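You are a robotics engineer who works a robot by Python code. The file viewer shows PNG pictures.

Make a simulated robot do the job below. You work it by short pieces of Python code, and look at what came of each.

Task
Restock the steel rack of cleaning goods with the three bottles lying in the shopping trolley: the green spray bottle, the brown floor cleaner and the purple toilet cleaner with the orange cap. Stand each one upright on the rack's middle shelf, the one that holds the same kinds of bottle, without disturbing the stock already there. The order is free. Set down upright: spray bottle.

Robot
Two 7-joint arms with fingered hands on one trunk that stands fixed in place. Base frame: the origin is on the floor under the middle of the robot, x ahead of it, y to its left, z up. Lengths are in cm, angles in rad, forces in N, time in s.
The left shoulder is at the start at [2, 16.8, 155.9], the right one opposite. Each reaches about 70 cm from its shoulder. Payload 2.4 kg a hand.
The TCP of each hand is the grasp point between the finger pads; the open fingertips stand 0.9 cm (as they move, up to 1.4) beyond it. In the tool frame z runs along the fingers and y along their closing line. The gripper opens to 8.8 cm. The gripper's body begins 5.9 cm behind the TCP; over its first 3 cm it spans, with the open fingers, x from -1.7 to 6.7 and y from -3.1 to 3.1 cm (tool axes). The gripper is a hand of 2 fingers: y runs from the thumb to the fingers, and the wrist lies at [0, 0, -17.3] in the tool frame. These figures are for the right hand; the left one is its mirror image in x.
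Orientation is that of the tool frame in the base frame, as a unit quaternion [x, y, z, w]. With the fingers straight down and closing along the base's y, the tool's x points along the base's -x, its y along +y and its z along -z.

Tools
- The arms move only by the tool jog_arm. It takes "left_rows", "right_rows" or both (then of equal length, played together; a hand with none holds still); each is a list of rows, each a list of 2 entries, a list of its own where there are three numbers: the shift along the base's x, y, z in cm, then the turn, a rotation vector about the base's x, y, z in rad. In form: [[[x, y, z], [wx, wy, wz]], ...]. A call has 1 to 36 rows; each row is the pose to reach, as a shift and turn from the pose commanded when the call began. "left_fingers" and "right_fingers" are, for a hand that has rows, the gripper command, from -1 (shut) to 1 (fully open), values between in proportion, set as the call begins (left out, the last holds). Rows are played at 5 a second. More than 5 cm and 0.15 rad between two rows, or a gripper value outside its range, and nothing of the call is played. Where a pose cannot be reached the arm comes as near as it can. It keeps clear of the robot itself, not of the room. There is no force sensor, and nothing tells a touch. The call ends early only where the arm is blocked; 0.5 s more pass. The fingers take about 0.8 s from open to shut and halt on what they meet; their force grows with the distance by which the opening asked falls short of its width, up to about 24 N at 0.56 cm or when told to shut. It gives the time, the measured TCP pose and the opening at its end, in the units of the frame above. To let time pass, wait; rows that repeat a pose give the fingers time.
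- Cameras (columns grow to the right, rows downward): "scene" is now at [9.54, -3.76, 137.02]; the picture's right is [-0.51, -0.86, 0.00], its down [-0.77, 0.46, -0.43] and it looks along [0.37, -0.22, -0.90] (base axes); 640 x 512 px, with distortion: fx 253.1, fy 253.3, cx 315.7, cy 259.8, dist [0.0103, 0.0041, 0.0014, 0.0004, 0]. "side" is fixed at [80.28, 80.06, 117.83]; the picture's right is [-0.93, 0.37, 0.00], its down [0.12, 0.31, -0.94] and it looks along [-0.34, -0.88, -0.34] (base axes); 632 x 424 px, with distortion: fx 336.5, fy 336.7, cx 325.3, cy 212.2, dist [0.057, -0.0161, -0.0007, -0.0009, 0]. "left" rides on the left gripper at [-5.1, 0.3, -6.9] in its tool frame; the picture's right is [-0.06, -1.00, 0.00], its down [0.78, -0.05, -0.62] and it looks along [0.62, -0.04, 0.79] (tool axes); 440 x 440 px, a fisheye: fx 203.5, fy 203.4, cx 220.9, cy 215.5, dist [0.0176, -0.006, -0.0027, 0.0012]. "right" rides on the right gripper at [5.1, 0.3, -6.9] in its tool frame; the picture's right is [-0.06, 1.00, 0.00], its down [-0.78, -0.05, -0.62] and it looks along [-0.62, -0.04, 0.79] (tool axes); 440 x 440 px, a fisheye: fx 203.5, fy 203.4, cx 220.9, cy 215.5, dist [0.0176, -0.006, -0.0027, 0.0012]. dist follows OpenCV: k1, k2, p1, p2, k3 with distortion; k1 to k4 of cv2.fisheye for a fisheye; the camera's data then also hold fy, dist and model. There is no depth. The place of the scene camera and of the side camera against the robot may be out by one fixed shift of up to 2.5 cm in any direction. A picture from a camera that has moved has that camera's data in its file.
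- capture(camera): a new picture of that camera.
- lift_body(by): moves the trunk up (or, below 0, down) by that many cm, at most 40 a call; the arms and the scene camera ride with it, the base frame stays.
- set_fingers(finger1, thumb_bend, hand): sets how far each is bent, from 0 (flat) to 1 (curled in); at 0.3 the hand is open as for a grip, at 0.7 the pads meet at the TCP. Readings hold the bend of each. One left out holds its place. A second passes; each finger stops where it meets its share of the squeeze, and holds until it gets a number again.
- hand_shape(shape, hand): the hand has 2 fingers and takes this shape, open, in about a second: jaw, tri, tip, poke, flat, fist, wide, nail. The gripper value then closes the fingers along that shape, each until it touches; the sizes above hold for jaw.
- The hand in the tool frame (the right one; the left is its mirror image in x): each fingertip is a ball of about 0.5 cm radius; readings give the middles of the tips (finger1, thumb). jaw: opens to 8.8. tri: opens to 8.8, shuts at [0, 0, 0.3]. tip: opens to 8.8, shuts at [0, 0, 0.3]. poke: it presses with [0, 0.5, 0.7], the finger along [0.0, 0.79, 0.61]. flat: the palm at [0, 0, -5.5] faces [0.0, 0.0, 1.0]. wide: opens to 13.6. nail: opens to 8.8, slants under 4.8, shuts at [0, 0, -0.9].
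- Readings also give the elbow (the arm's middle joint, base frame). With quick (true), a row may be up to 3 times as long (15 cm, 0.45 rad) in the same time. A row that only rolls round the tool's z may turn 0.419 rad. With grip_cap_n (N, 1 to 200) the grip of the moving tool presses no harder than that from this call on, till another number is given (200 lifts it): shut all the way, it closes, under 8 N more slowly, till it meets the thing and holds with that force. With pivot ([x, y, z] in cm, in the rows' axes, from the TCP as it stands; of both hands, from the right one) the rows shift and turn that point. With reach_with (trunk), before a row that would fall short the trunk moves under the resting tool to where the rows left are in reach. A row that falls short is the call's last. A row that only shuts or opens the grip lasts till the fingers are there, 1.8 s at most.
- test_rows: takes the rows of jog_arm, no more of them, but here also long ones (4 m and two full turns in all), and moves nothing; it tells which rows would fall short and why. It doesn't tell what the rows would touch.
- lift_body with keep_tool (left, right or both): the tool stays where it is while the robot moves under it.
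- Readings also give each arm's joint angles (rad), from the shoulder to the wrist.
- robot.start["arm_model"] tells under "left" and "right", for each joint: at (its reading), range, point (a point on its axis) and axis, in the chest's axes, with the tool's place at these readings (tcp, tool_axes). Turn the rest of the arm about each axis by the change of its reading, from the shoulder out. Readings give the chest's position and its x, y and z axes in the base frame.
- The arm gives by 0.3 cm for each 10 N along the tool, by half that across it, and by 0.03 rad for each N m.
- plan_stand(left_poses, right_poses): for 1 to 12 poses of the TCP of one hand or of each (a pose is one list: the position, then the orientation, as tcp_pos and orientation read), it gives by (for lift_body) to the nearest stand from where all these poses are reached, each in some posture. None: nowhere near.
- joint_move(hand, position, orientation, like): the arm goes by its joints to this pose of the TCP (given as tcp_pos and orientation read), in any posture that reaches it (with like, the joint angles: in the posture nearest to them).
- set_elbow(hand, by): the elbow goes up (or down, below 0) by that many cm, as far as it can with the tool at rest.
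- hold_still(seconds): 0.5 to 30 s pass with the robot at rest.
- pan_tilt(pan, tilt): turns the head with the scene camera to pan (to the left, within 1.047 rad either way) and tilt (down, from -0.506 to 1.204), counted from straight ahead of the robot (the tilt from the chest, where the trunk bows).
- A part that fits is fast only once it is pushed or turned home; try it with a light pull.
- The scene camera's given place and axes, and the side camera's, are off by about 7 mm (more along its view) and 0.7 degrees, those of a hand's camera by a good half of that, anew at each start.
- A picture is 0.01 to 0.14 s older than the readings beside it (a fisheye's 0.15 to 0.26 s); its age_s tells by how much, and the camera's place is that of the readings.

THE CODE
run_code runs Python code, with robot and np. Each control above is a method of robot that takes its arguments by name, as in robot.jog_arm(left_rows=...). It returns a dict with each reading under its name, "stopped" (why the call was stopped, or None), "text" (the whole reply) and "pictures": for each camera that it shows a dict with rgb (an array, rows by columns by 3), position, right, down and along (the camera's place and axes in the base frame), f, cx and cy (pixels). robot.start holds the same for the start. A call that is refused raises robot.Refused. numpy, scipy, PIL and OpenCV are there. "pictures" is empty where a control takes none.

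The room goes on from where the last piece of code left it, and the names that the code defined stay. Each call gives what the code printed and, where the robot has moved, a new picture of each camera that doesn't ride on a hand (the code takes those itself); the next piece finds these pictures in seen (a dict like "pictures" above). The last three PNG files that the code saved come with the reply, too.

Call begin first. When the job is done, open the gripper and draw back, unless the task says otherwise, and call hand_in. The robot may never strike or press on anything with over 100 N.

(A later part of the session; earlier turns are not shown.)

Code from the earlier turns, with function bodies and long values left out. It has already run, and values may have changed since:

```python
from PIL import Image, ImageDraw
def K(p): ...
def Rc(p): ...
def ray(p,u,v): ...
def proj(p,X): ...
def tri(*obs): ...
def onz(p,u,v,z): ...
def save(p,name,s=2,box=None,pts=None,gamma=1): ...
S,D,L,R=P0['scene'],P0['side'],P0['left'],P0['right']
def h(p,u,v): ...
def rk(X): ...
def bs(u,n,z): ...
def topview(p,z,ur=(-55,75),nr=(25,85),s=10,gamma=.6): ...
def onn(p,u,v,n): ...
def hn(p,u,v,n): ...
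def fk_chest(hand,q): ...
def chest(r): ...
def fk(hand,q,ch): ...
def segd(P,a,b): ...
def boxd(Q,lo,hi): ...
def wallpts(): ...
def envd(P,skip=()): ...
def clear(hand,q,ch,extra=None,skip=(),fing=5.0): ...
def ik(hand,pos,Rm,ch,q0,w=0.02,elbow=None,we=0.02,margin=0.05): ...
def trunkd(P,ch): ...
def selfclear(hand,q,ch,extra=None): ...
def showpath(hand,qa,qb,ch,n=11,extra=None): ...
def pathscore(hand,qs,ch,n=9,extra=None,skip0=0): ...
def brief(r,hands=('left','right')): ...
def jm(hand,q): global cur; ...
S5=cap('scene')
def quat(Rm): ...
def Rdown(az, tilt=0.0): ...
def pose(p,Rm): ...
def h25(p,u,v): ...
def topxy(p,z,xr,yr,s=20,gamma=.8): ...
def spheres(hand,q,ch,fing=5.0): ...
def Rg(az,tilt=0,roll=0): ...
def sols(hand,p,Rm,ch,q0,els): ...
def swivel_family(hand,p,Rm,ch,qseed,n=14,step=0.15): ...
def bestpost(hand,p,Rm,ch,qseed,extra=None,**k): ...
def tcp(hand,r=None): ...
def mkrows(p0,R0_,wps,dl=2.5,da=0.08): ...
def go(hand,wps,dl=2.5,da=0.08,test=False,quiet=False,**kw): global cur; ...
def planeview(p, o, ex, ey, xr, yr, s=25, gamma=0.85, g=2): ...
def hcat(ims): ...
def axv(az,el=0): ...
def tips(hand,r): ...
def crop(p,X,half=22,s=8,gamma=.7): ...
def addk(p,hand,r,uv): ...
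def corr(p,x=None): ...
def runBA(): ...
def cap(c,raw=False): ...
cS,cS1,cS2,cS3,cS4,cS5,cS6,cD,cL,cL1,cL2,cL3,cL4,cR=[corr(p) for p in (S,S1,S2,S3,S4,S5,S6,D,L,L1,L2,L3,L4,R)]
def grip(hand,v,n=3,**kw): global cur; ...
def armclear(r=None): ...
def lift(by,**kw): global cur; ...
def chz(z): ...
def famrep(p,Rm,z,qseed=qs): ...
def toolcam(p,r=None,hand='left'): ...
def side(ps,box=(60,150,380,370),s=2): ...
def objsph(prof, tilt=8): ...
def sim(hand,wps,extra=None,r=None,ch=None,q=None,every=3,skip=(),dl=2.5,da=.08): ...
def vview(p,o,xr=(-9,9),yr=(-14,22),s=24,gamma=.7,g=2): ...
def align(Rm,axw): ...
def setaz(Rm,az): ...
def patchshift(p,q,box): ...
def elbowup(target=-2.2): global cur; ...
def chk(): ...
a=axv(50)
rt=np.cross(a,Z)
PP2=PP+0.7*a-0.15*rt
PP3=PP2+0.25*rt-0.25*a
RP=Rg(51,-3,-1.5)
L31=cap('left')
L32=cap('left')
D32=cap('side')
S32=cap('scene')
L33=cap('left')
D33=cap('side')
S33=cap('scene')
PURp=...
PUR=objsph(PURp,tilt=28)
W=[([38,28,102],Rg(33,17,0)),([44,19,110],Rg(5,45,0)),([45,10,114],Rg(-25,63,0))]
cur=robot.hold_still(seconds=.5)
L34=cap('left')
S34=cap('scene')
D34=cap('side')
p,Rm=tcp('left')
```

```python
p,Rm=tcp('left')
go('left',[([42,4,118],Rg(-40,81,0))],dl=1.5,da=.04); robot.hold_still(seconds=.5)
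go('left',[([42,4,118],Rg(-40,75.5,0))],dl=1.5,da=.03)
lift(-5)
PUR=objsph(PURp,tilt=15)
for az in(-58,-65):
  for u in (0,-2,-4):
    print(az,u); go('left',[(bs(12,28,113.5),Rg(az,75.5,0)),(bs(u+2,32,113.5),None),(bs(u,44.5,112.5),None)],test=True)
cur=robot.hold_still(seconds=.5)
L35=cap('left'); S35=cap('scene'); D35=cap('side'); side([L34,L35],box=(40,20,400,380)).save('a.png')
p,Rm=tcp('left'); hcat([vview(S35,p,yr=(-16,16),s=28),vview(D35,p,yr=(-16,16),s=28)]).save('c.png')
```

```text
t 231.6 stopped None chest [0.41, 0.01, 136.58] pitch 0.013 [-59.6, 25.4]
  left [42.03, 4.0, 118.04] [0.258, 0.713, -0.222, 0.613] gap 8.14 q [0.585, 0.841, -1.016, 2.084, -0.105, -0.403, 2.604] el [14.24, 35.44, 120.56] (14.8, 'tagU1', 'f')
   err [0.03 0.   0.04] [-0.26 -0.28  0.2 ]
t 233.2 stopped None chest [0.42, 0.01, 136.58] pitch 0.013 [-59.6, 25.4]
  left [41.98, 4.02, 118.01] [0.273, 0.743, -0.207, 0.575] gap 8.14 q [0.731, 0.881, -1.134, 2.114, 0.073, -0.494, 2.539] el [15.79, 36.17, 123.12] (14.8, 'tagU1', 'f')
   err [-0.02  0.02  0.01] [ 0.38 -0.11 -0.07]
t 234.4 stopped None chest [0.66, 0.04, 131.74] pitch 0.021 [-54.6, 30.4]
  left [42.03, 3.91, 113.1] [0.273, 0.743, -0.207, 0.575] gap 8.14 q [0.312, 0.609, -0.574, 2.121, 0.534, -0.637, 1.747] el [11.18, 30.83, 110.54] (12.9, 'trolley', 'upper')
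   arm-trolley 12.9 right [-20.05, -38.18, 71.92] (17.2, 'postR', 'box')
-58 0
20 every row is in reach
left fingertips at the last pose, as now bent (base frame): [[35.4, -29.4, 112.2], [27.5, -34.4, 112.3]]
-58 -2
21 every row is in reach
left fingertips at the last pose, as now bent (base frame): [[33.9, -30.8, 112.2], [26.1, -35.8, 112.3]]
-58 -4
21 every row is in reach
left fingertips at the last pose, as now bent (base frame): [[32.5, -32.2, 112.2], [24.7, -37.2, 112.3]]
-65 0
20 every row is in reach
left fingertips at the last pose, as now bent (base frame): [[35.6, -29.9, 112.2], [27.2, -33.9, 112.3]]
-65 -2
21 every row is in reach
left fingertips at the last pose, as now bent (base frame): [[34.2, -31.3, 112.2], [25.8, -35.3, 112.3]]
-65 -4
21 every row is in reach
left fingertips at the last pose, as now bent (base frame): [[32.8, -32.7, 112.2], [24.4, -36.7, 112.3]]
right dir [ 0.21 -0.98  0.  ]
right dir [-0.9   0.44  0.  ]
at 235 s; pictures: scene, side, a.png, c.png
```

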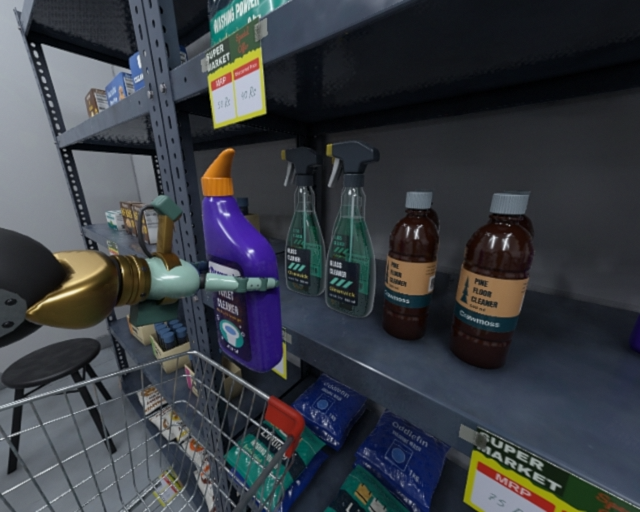

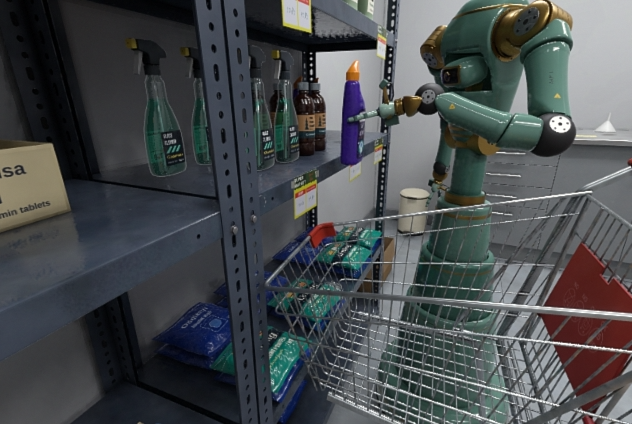

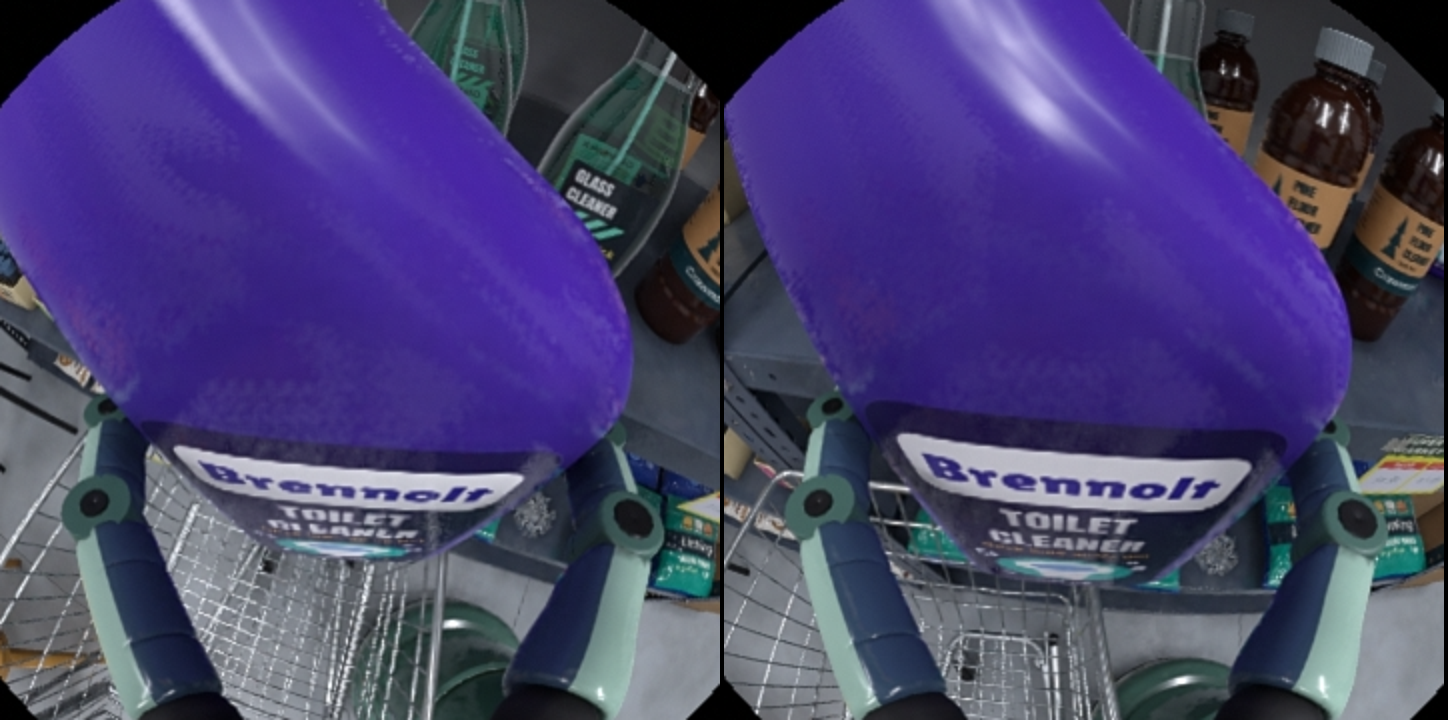

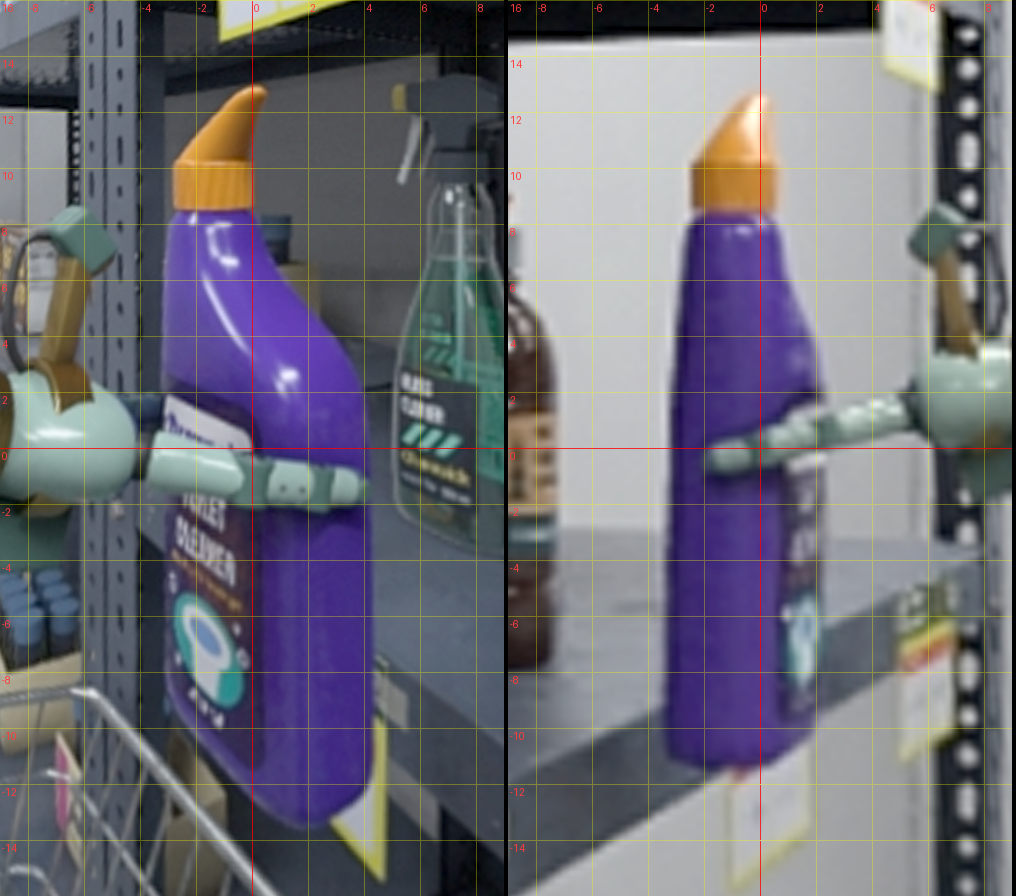

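```python
p,Rm=tcp('left'); RU=setaz(align(Rm,[-0.024,0.008,1]),-59)
robot.pan_tilt(pan=-0.85,tilt=0.35)
elbowup(-1.2)
W=[(bs(14,29,113.8),RU),(bs(2,33,113.5),RU)]
q=sim('left',W,PUR,every=2); sim('left',[(bs(-2,44.5,112.6),RU)],PUR,q=q,every=1,skip=('mid','tagM'))
```

```text
elbowup 8.6 [0.77, 0.894, -1.183, 2.119, 0.021, -0.494, 2.609] [42.06, 4.0, 112.89] 20.3
0 [ 40.16   1.96 113.26] q [ 0.78  0.87 -1.21  2.15  0.02 -0.52  2.59] el [ 16.25  35.53 118.43] (7.8, 'tagM', 'obj') 15.3 
2 [ 37.35  -1.7  113.41] q [ 0.79  0.8  -1.26  2.21  0.03 -0.59  2.55] el [ 17.25  34.08 117.58] (7.4, 'tagM', 'obj') 13.7 
4 [ 34.53  -5.37 113.57] q [ 0.8   0.71 -1.32  2.25  0.03 -0.65  2.51] el [ 18.41  32.13 116.62] (6.9, 'tagM', 'obj') 11.1 
6 [ 31.72  -9.04 113.72] q [ 0.82  0.6  -1.37  2.27  0.04 -0.71  2.48] el [ 19.61  29.65 115.66] (6.3, 'tagM', 'obj') 8.7 
8 [ 29.35 -12.75 113.75] q [ 0.8   0.46 -1.41  2.25  0.   -0.8   2.46] el [ 20.43  26.25 114.24] (5.5, 'tagM', 'obj') 6.5 
10 [ 27.43 -16.5  113.65] q [ 0.77  0.31 -1.44  2.2  -0.07 -0.9   2.46] el [ 20.52  22.14 112.63] (4.5, 'tagM', 'obj') 4.6 
12 [ 25.52 -20.26 113.55] q [ 0.73  0.15 -1.48  2.12 -0.13 -0.97  2.46] el [ 20.1   17.97 111.52] (3.5, 'mid', 'obj') 3.2 
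13 [ 24.56 -22.14 113.5 ] q [ 0.71  0.08 -1.49  2.08 -0.16 -1.    2.46] el [ 19.71  15.92 111.15] (3.0, 'mid', 'obj') 2.6 
rows 14 worst (3.0, 'mid', 'obj')
0 [ 25.6  -24.34 113.32] q [ 0.73  0.   -1.49  1.96 -0.15 -0.96  2.46] el [ 20.02  13.99 111.57] (7.2, 'brown1', 'f') 3.7 
1 [ 26.64 -26.54 113.14] q [ 0.75 -0.07 -1.48  1.85 -0.14 -0.91  2.47] el [ 20.23  12.06 112.09] (5.4, 'brown1', 'f') 3.9 
2 [ 27.68 -28.74 112.96] q [ 0.77 -0.14 -1.47  1.72 -0.13 -0.86  2.47] el [ 20.32  10.1  112.73] (4.0, 'brown1', 'f') 3.1 
3 [ 28.72 -30.94 112.78] q [ 0.78 -0.22 -1.46  1.59 -0.12 -0.81  2.47] el [ 20.28   8.1  113.49] (3.7, 'brown1', 'f') 2.2 
4 [ 29.76 -33.14 112.6 ] q [ 0.82 -0.3  -1.46  1.44 -0.11 -0.74  2.5 ] el [ 20.31   6.06 114.6 ] (4.2, 'brown1', 'f') 1.4 
rows 5 worst (3.7, 'brown1', 'f')
at 238 s; pictures: scene, side
```

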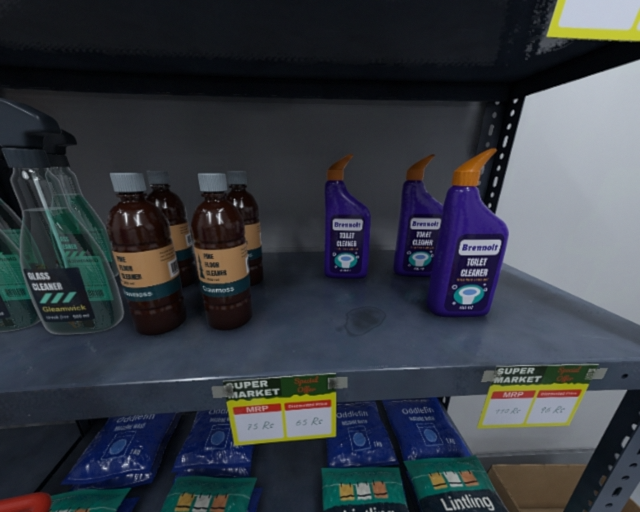

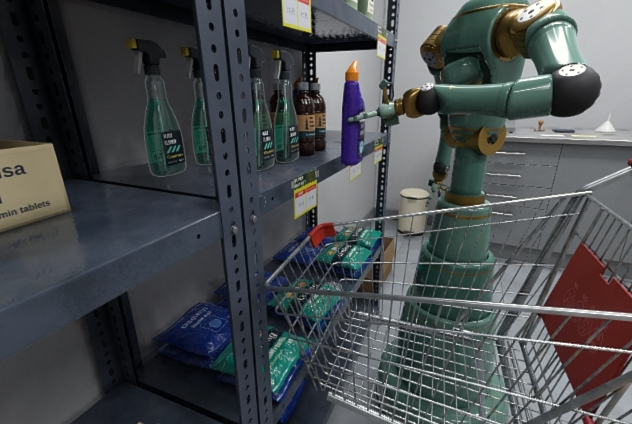

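```python
S36=cap('scene')
print('stock purple tip',[(rk(X),e) for X,e in [tri((S36,495,150.5),h(cS1,1132,622),h(cD,703,154),h(cS4,932,145),h(cS5,991,548))]])
print('our tip',[(X-tcp('left')[0],e) for X,e in [tri((S35,232.5,150),(D35,356,61))]])
robot.pan_tilt(pan=-0.6,tilt=1.15)
elbowup(-1.7)
W=[(bs(16,33,113.6),RU),(bs(4,38.5,113.2),RU)]
q=sim('left',W,PUR,every=2); sim('left',[(bs(-2,44.5,112.6),RU)],PUR,q=q,every=1,skip=('mid','tagM'))
go('left',W+[(bs(-2,44.5,112.6),RU)],test=True)
```

```text
stock purple tip [(array([-24.21,  48.33, 124.26]), [0.23, 0.13, 0.14, 0.1, 0.1])]
our tip [(array([-0.07, -0.48, 12.78]), [0.13, 0.13])]
   elbowup 2.7 [0.967, 0.927, -1.415, 2.121, -0.154, -0.504, 2.882] [42.08, 3.99, 112.94] 23.0
0 [ 40.81   1.73 113.3 ] q [ 0.98  0.88 -1.44  2.13 -0.14 -0.53  2.86] el [ 18.34  35.75 121.2 ] (7.3, 'tagM', 'obj') 15.8 
2 [ 39.02  -2.29 113.39] q [ 1.02  0.79 -1.49  2.15 -0.1  -0.57  2.81] el [ 20.12  33.76 120.66] (6.1, 'tagM', 'obj') 15.0 
4 [ 37.23  -6.3  113.47] q [ 1.05  0.68 -1.53  2.14 -0.07 -0.6   2.78] el [ 21.91  31.34 120.2 ] (4.8, 'tagM', 'obj') 13.3 
6 [ 35.44 -10.32 113.56] q [ 1.08  0.56 -1.57  2.11 -0.04 -0.62  2.75] el [ 23.58  28.51 119.88] (3.6, 'mid', 'obj') 12.1 
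8 [ 33.76 -14.38 113.53] q [ 1.08  0.42 -1.59  2.07 -0.03 -0.68  2.74] el [ 24.79  24.98 119.12] (2.6, 'mid', 'obj') 10.7 
10 [ 32.19 -18.49 113.4 ] q [ 1.05  0.26 -1.6   2.   -0.06 -0.77  2.74] el [ 25.27  20.83 117.97] (1.9, 'mid', 'obj') 9.3 
12 [ 30.62 -22.6  113.27] q [ 1.02  0.1  -1.61  1.91 -0.08 -0.84  2.74] el [ 25.16  16.57 117.14] (1.7, 'mid', 'obj') 8.0 
13 [ 29.84 -24.66 113.2 ] q [ 1.01  0.02 -1.61  1.85 -0.1  -0.86  2.74] el [ 24.88  14.44 116.86] (1.7, 'mid', 'obj') 6.9 
rows 14 worst (1.7, 'mid', 'obj')
0 [ 29.82 -26.78 113.05] q [ 1.   -0.05 -1.61  1.76 -0.1  -0.85  2.74] el [ 24.6   12.36 116.89] (2.3, 'brown1', 'f') 5.9 
1 [ 29.8 -28.9 112.9] q [ 1.   -0.13 -1.61  1.66 -0.1  -0.83  2.75] el [ 24.19  10.3  117.  ] (2.0, 'brown1', 'f') 4.9 
2 [ 29.78 -31.02 112.75] q [ 0.99 -0.21 -1.61  1.56 -0.11 -0.8   2.75] el [ 23.63   8.24 117.2 ] (2.9, 'brown1', 'f') 3.8 
3 [ 29.76 -33.14 112.6 ] q [ 0.99 -0.29 -1.61  1.44 -0.11 -0.77  2.75] el [ 22.92   6.18 117.5 ] (4.2, 'brown1', 'f') 2.7 
rows 4 worst (2.0, 'brown1', 'f')
18 every row is in reach
left fingertips at the last pose, as now bent (base frame): [[33.9, -30.9, 112.5], [26.0, -35.8, 112.5]]
at 240 s; pictures: scene, side
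```

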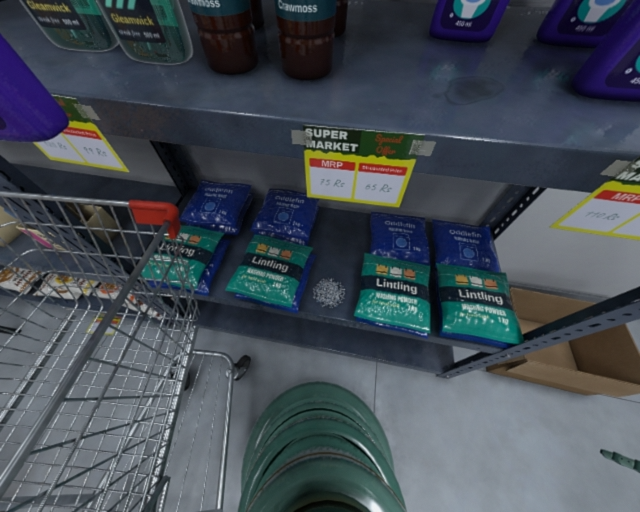

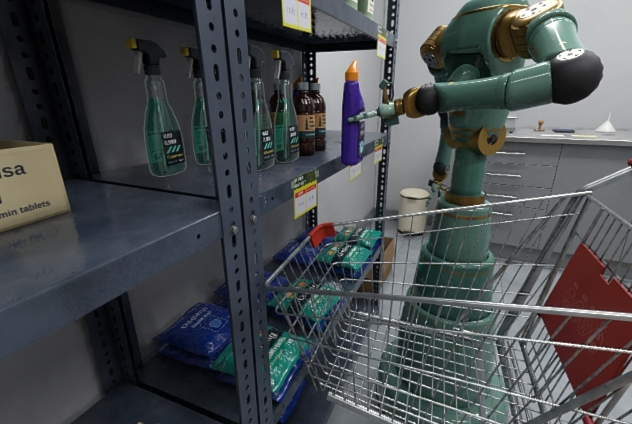

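```python
go('left',[(bs(16,32.5,113.6),RU),(bs(2.5,38,113.3),RU)],dl=1.5)
cur=robot.hold_still(seconds=.5)
L37=cap('left'); S37=cap('scene'); D37=cap('side'); side([L35,L37],box=(40,20,400,380)).save('a.png')
p,Rm=tcp('left'); hcat([vview(S37,p,yr=(-18,16),s=26),vview(D37,p,yr=(-18,16),s=26)]).save('c.png')
```

```text
t 245.2 stopped None chest [0.64, -0.24, 131.69] pitch 0.021 [-54.6, 30.4]
  left [28.48, -25.39, 113.21] [0.392, 0.696, -0.298, 0.522] gap 8.14 q [0.824, -0.017, -1.489, 1.868, -0.101, -0.895, 2.52] el [22.09, 13.72, 113.29] (4.5, 'brown1', 'f')
   err [ 0.06 -0.04 -0.09] [-0.    0.04 -0.02]
right dir [-0.72 -0.69  0.  ]
right dir [-0.9   0.44  0.  ]
at 246 s; pictures: scene, side, a.png, c.png
```

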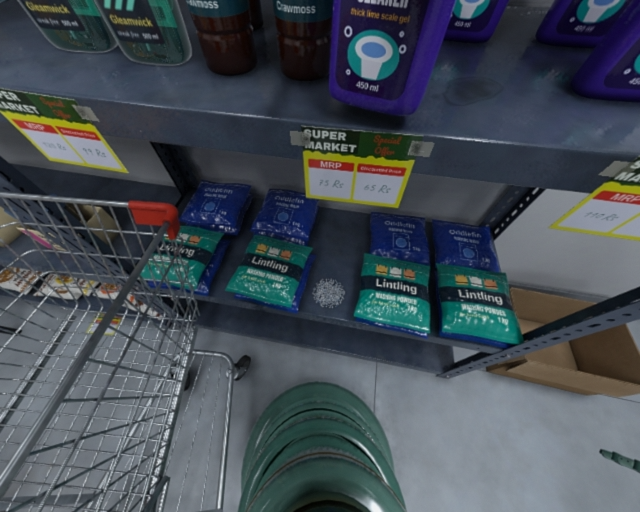

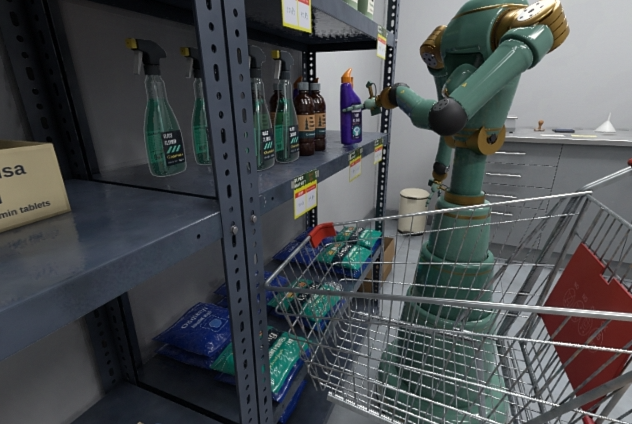

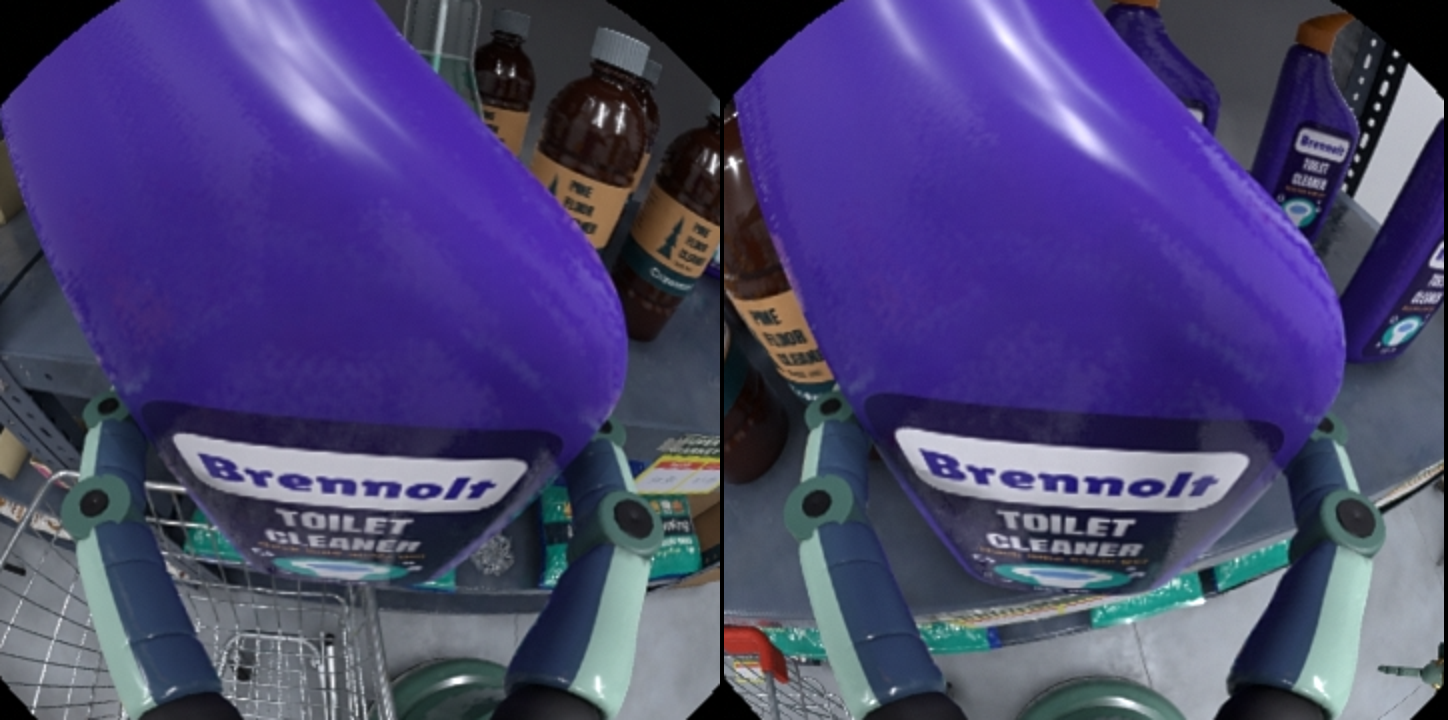

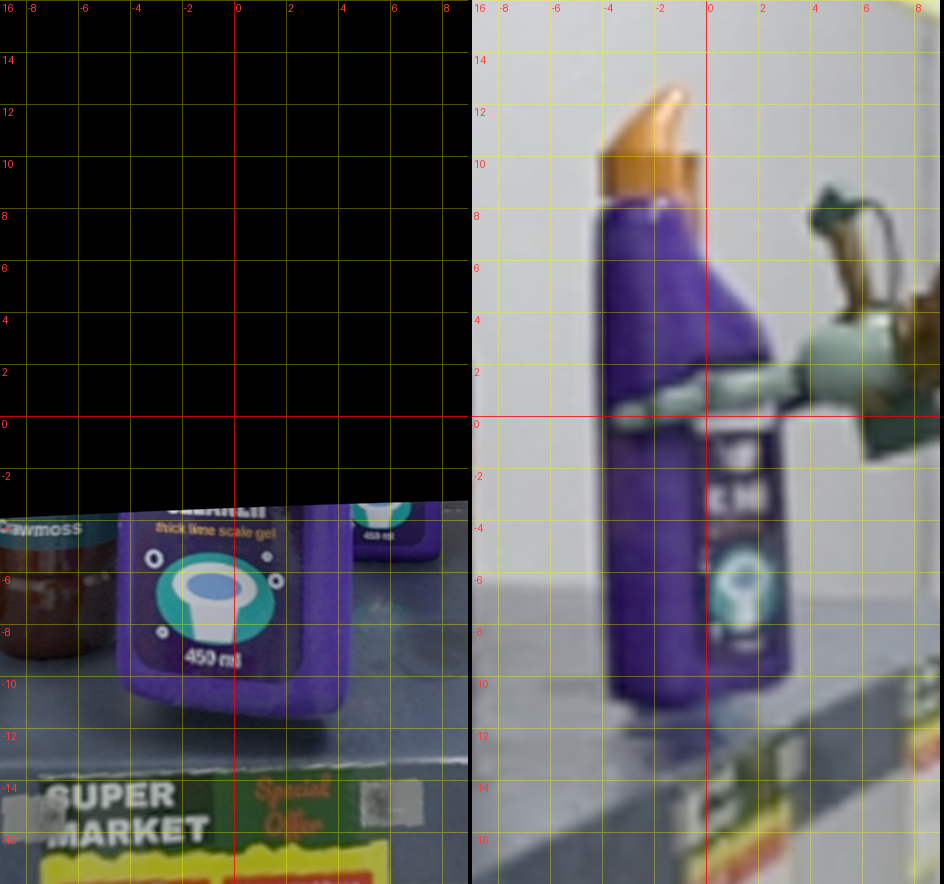

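```python
p,Rm=tcp('left'); RU=setaz(align(Rm,[0.026,-0.031,1]),-59)
elbowup(-1.65)
go('left',[(bs(-2,45,112.5),RU)],test=True)
go('left',[(bs(-2,45,112.5),RU)],dl=1.1)
cur=robot.hold_still(seconds=.5); print(rk(tips('left',cur)))
L38=cap('left'); S38=cap('scene'); D38=cap('side'); side([L37,L38],box=(40,20,400,380)).save('a.png')
p,Rm=tcp('left'); hcat([vview(S38,p,yr=(-18,16),s=26),vview(D38,p,yr=(-18,16),s=26)]).save('c.png')
```

```text
elbowup 4.8 [1.065, -0.021, -1.682, 1.869, -0.127, -0.927, 2.845] [28.47, -25.37, 113.19] 22.7
4 every row is in reach
left fingertips at the last pose, as now bent (base frame): [[34.2, -31.2, 112.5], [26.3, -36.1, 112.5]]
t 248.8 stopped None chest [0.63, -0.28, 131.67] pitch 0.021 [-54.6, 30.4]
  left [29.94, -33.54, 112.7] [0.387, 0.686, -0.304, 0.536] gap 8.14 q [0.84, -0.3, -1.503, 1.431, -0.19, -0.728, 2.599] el [20.97, 6.19, 115.08] (4.7, 'brown1', 'f')
   err [-0.17 -0.04  0.2 ] [0.13 0.26 0.04]
[[  2.5   46.24 112.63]
 [ -6.58  44.26 112.68]]
right dir [-0.81 -0.59  0.  ]
right dir [-0.92  0.4   0.  ]
at 249 s; pictures: scene, side, a.png, c.png
```

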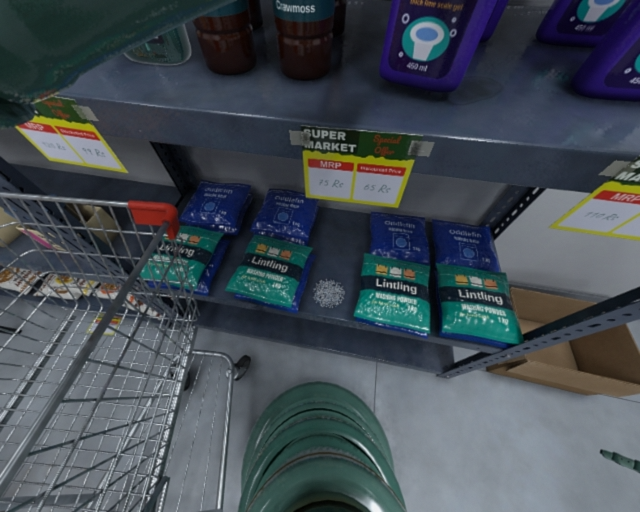

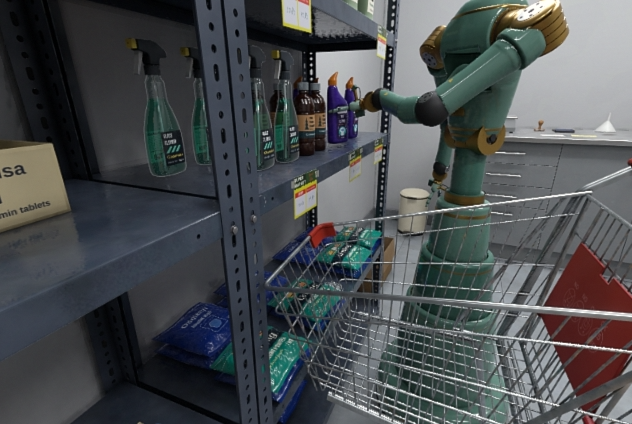

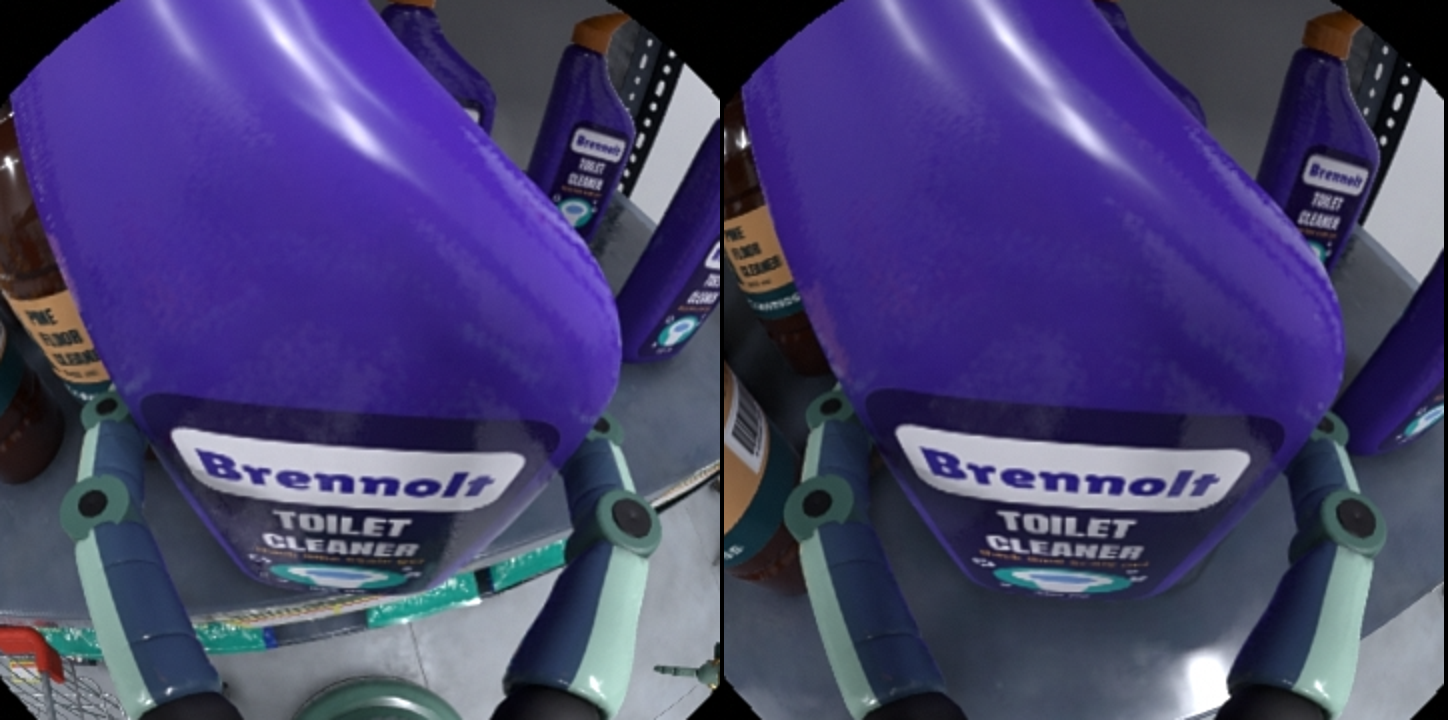

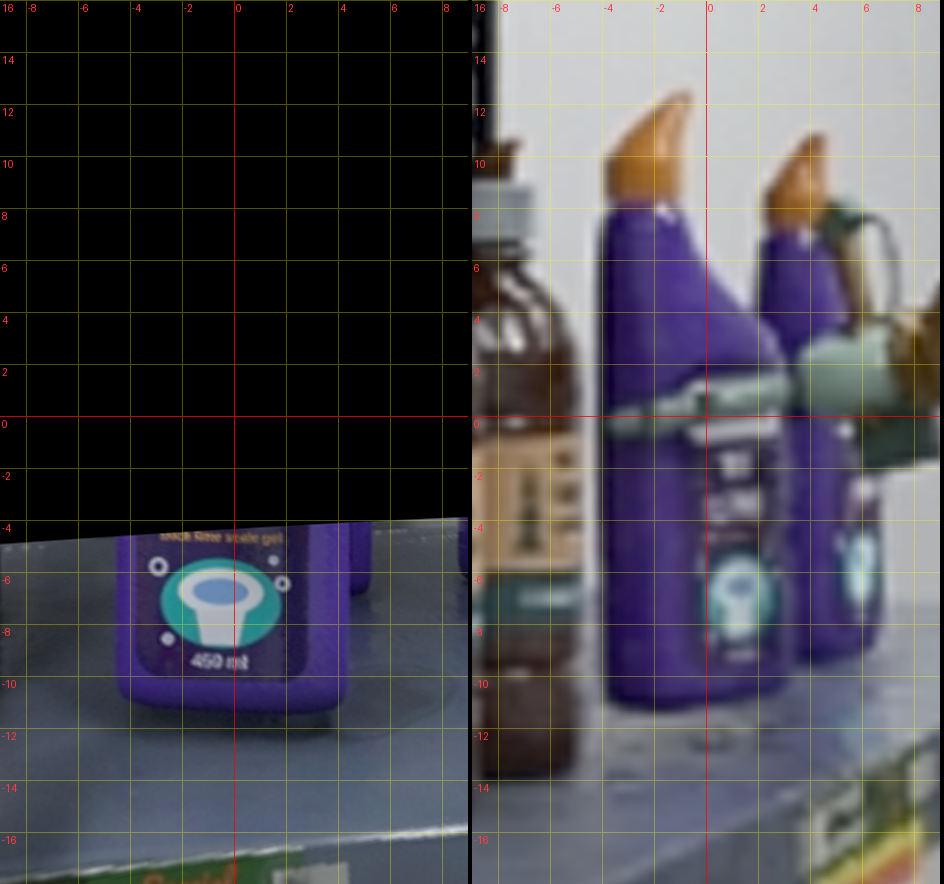

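```python
for dz in (0.7,0.35,0.3):
    cur=robot.jog_arm(left_rows=[[[0,0,-dz/2],[0,0,0]],[[0,0,-dz],[0,0,0]]]); robot.hold_still(seconds=.5)
    Sx=cap('scene'); Lx=cap('left')
    print(cur['left_tcp_pos'],cur['left_finger_gap'],cur['stopped'],'label',patchshift(S38,Sx,(398,18,452,74)),'in hand',patchshift(L38,Lx,(140,232,300,310)),cur['left_joint angles'])
Image.fromarray(Sx['rgb']).crop((340,0,540,130)).resize((1000,650),Image.BICUBIC).save('a.png')
```

```text
[30.07, -33.54, 111.84] 8.14 None label (-3.0, 8.5, 0.97) in hand (0.0, 0.0, 1.0) [0.822, -0.297, -1.504, 1.415, -0.209, -0.707, 2.604]
[29.98, -33.33, 111.65] 8.14 None label (-3.25, 10.75, 0.95) in hand (0.0, -0.25, 0.99) [0.815, -0.298, -1.504, 1.407, -0.218, -0.698, 2.606]
[29.81, -33.47, 111.62] 8.14 None label (-3.25, 11.5, 0.94) in hand (0.0, -0.5, 0.98) [0.812, -0.298, -1.503, 1.401, -0.222, -0.693, 2.606]
at 253 s; pictures: scene, side, a.png
```

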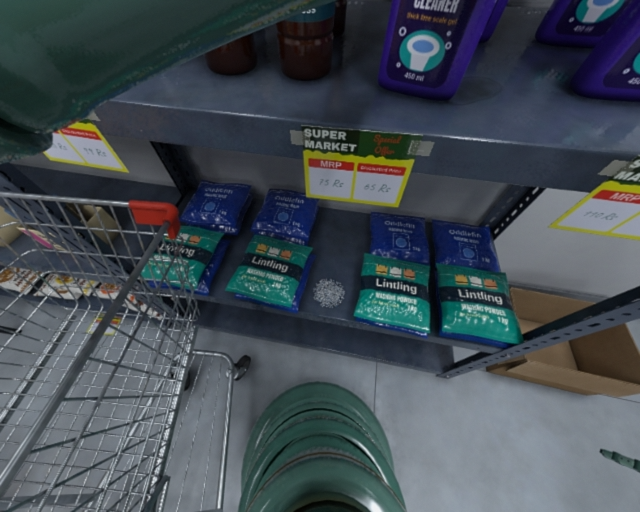

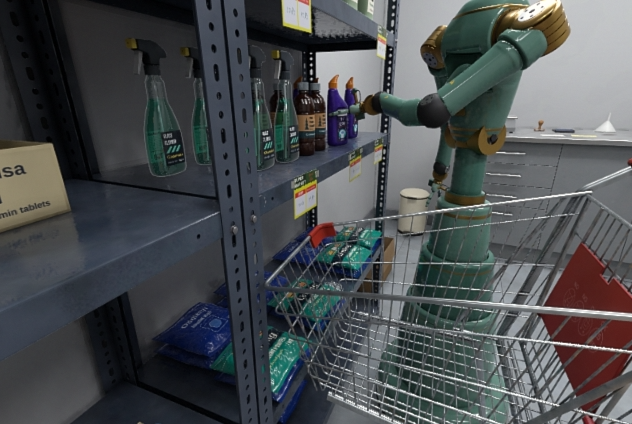

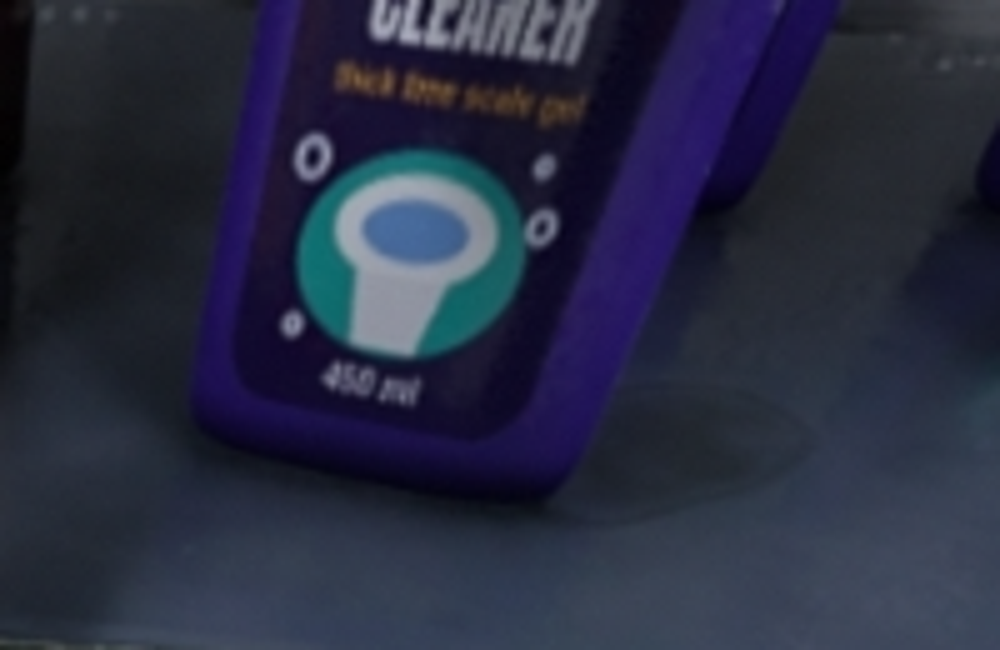

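```python
Sa=cap('scene')
def chk():
    Sx=cap('scene'); print('  label',patchshift(Sa,Sx,(395,28,450,85)),'brown',patchshift(Sa,Sx,(278,30,335,80)))
grip('left',0.3); chk()
grip('left',0.58); robot.hold_still(seconds=1); chk(); print(rk(tips('left',cur)))
save(cap('left'),'a.png',1.6,gamma=.7)
```

```text
grip 0.3 8.62 [[-0.06, 4.96, 0.2], [-0.03, -4.61, 0.4]] [0.29, 0.31] None
  label (-0.25, -0.25, 1.0) brown (-0.5, 0.0, 0.96)
grip 0.58 10.76 [[0.01, 5.82, -0.22], [0.02, -5.92, -0.32]] [0.16, 0.06] None
  label (-0.5, 1.0, 1.0) brown (-0.5, 0.0, 0.94)
[[  3.64  46.11 111.3 ]
 [ -7.76  43.29 111.34]]
at 257 s; pictures: scene, side, a.png
```

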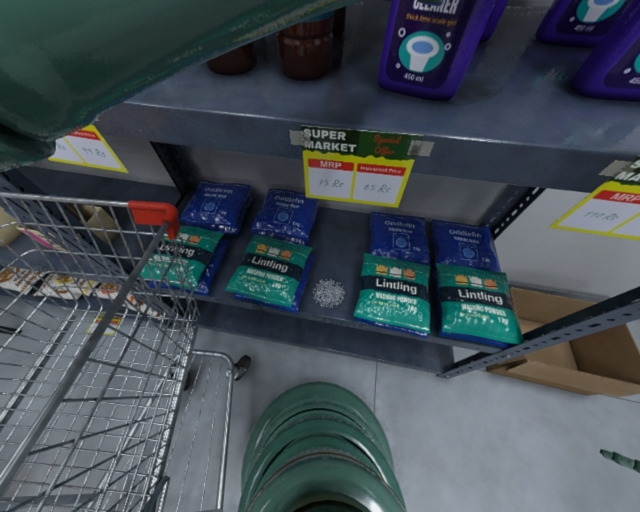

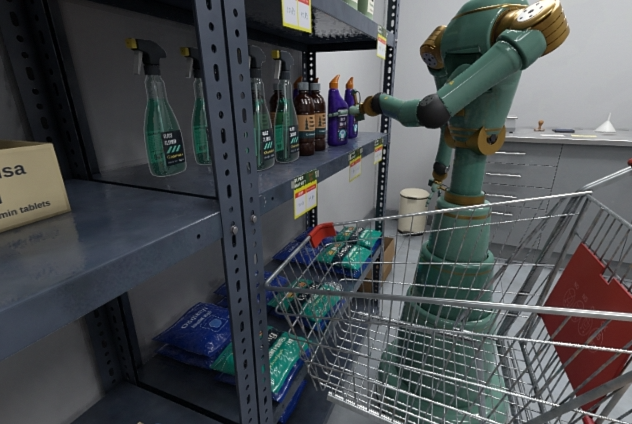

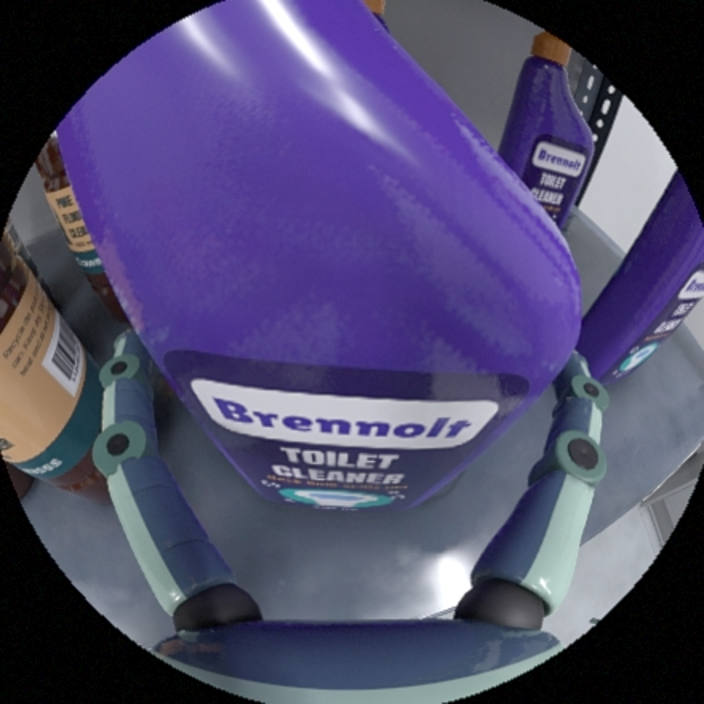

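```python
p,Rm=tcp('left')
go('left',[(p-Rm[:,2]*6,Rm)],dl=1.0); chk()
elbowup(-1.65)
W=[(bs(5,36,113.5),Rm),(bs(17,31,114),Rm),([41,6,116],Rg(-40,75,0))]
sim('left',W); go('left',W,dl=2); robot.hold_still(seconds=.5); chk()
L40=cap('left'); save(L40,'a.png',2,gamma=.7)
```

```text
t 259.2 stopped None chest [0.54, -0.16, 131.78] pitch 0.020 [-54.6, 30.4]
  left [26.98, -28.45, 112.71] [0.387, 0.685, -0.304, 0.537] gap 10.76 q [0.777, -0.124, -1.527, 1.754, -0.222, -0.871, 2.571] el [20.42, 10.66, 112.44] (5.2, 'brown1', 'f')
   err [-0.05  0.09  0.01] [ 0.06 -0.03 -0.08]
  label (-0.25, 0.5, 0.99) brown (-0.5, -0.5, 0.94)
   elbowup 2.9 [0.922, -0.127, -1.637, 1.754, -0.225, -0.906, 2.763] [27.0, -28.46, 112.62] 19.9
0 [ 27.3  -26.48 113.03] q [ 0.94 -0.05 -1.63  1.83 -0.21 -0.9   2.76] el [ 23.44  12.48 115.35] (4.8, 'brown1', 'f') 5.6 
3 [ 29.64 -20.18 113.58] q [ 0.99  0.2  -1.61  2.02 -0.16 -0.84  2.76] el [ 24.42  19.06 116.42] (7.1, 'brown1', 'f') 7.2 
6 [ 32.17 -14.19 113.83] q [ 1.03  0.43 -1.59  2.13 -0.12 -0.71  2.77] el [ 23.93  25.31 118.19] (9.1, 'brown3', 'f') 9.2 
9 [ 34.75  -8.17 114.25] q [ 1.06  0.65 -1.56  2.18 -0.1  -0.59  2.79] el [ 22.17  30.67 120.19] (11.8, 'brown3', 'f') 11.9 
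12 [ 37.43  -2.1  115.  ] q [ 1.07  0.84 -1.52  2.22 -0.08 -0.56  2.83] el [ 19.7   34.66 121.92] (14.9, 'spray3', 'f') 14.3 
15 [ 40.11   3.98 115.75] q [ 1.08  1.   -1.47  2.22 -0.06 -0.5   2.87] el [ 17.06  37.68 123.79] (17.2, 'tagU1', 'cam') 16.8 
16 [ 41.   6. 116.] q [ 1.09  1.05 -1.46  2.21 -0.05 -0.48  2.89] el [ 16.22  38.46 124.4 ] (17.3, 'tagU1', 'cam') 17.1 
rows 17 worst (4.8, 'brown1', 'f')
t 264.9 stopped None chest [0.56, 0.01, 131.72] pitch 0.020 [-54.6, 30.4]
  left [41.1, 5.96, 115.99] [0.269, 0.746, -0.208, 0.573] gap 10.76 q [0.871, 1.014, -1.215, 2.227, 0.103, -0.518, 2.648] el [15.43, 38.11, 121.45] (17.6, 'tagU1', 'cam')
   err [ 0.1  -0.04 -0.01] [-0.15  0.    0.25]
  label (0.5, 1.5, 0.99) brown (0.75, 0.0, 0.92)
at 265 s; pictures: scene, side, a.png
```

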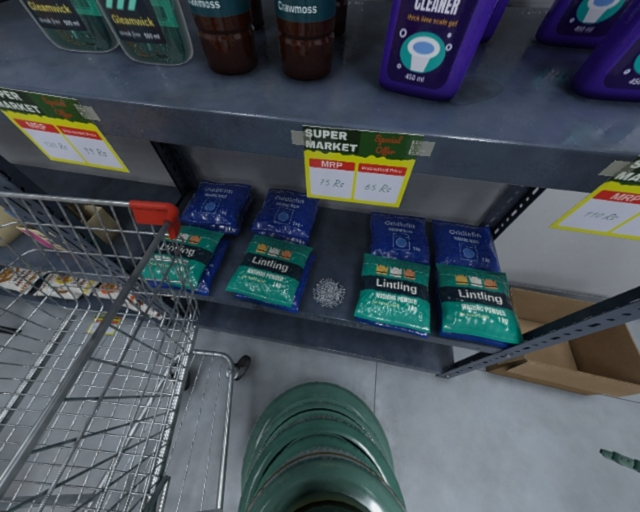

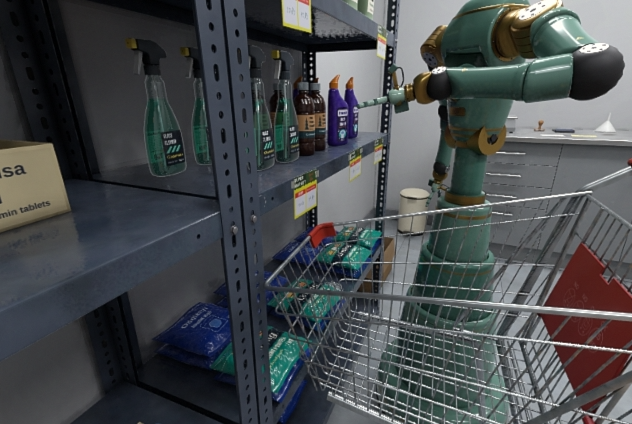

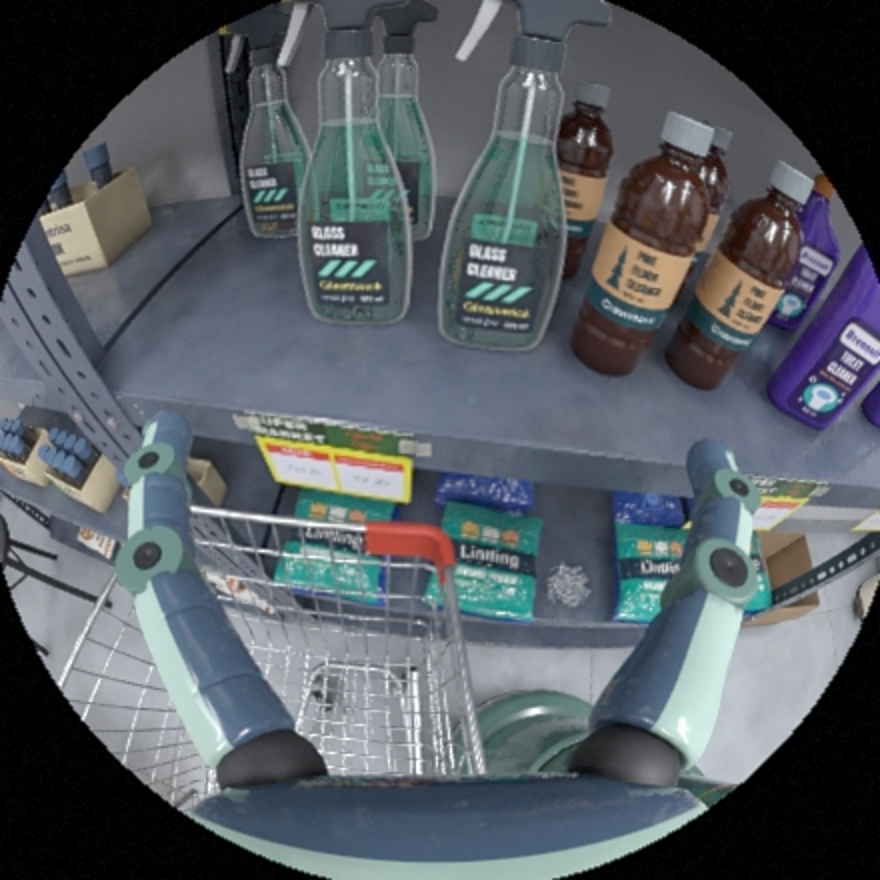

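```python
W=[([44,20,112],Rg(-10,50,0)),([40,30,104],Rg(0,10,0))]
sim('left',W,every=6); go('left',W,dl=3,da=.1)
lift(24)
cur=robot.hand_shape(shape='jaw',hand='left')
robot.pan_tilt(pan=-0.75,tilt=0.5); cur=robot.hold_still(seconds=2); brief(cur)
SF=cap('scene'); DF=cap('side')
def g7(p,box,s): return Image.fromarray((255*(p['rgb']/255.)**.7).astype(np.uint8)).crop(box).resize((int((box[2]-box[0])*s),int((box[3]-box[1])*s)),Image.BICUBIC)
A_,B_=g7(S5,(0,200,560,450),2.2),g7(SF,(0,200,560,450),2.2); o=Image.new('RGB',(A_.width,A_.height*2+4)); o.paste(A_,(0,0)); o.paste(B_,(0,A_.height+4)); o.save('a.png')
hcat([g7(D,(110,20,400,260),2.2),g7(DF,(110,20,400,260),2.2)]).save('b.png')
for nm,b in dict(spray_back=(160,275,185,316),brown_front=(252,330,292,372),purp_backL=(350,280,388,326),purp_backR=(415,280,440,326),purp_front=(440,332,498,385),upper_bags=(30,85,160,145),upper_bottle=(410,50,505,150)).items(): print(nm,patchshift(S5,SF,b))
for nm,b in dict(spray_backL=(140,40,188,178),trolley_red=(305,218,345,250),trolley_rim=(262,275,300,300),trolley_seat=(560,240,615,300)).items(): print(nm,patchshift(D,DF,b))
```

```text
0 [ 40.94   7.41 115.71] q [ 0.89  1.05 -1.22  2.23  0.15 -0.56  2.65] el [ 14.76  38.73 122.31] (17.8, 'tagU1', 'cam') 16.8 
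6 [ 43.23  16.85 112.93] q [ 1.    1.16 -1.26  2.16  0.48 -0.83  2.61] el [ 13.63  40.32 125.14] (18.8, 'tagM', 'f') 17.6 
12 [ 42.22  24.44 108.44] q [ 1.09  1.19 -1.3   1.97  0.95 -1.03  2.37] el [ 13.37  40.77 126.46] (21.0, 'tagM', 'f') 17.8 
17 [ 40.  30. 104.] q [ 1.11  1.14 -1.34  1.68  1.26 -1.24  2.13] el [ 14.55  40.09 126.05] (18.5, 'trolley', 'f') 17.6 
rows 18 worst (17.8, 'tagU1', 'cam')
t 268.8 stopped None chest [0.49, 0.07, 131.78] pitch 0.020 [-54.6, 30.4]
  left [39.89, 30.05, 103.97] [0.001, 0.996, -0.001, 0.088] gap 10.76 q [1.086, 1.157, -1.309, 1.71, 1.253, -1.25, 2.14] el [14.38, 40.4, 125.89] (18.9, 'trolley', 'f')
   err [-0.11  0.05 -0.03] [-0.1  -0.1  -0.12]
t 272.3 stopped None chest [0.01, 0.0, 155.52] pitch 0.001 [-78.6, 6.4]
  left [39.81, 29.98, 128.04] [0.001, 0.996, 0.0, 0.088] gap 10.76 q [0.716, 1.049, -0.798, 1.691, 1.107, -1.447, 2.053] el [13.57, 39.37, 145.54] (24.7, 'tagU1', 'cam')
   arm-trolley 39.4 right [-20.05, -37.99, 95.84] (17.2, 'postR', 'box')
t 276.5 stopped None chest [0.02, -0.01, 155.53] pitch 0.001 [-78.6, 6.4]
  left [39.82, 29.95, 128.09] [0.001, 0.996, -0.001, 0.088] gap 8.79 q [0.716, 1.049, -0.799, 1.691, 1.107, -1.449, 2.053] el [13.32, 39.34, 145.42] (24.7, 'tagU1', 'cam')
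  right [-20.06, -38.01, 95.89] [0.57, 0.812, -0.123, 0.038] gap 8.81 q [-0.812, 0.4, -0.091, 0.71, -0.099, 0.003, 0.096] el [-14.25, -27.22, 136.51] (17.2, 'postR', 'box')
spray_back (-0.25, -1.0, 0.66)
brown_front (-0.5, -1.5, 0.98)
purp_backL (-0.25, -1.0, 0.92)
purp_backR (0.0, -1.0, 0.99)
purp_front (0.0, -1.5, 0.99)
upper_bags (-1.5, -3.25, 0.99)
upper_bottle (-1.0, -4.0, 0.99)
spray_backL (0.0, 0.0, 0.99)
trolley_red (0.0, 0.0, 0.99)
trolley_rim (-0.25, 0.0, 0.96)
trolley_seat (-0.25, 0.0, 0.99)
at 276 s; pictures: scene, side, a.png, b.png
```

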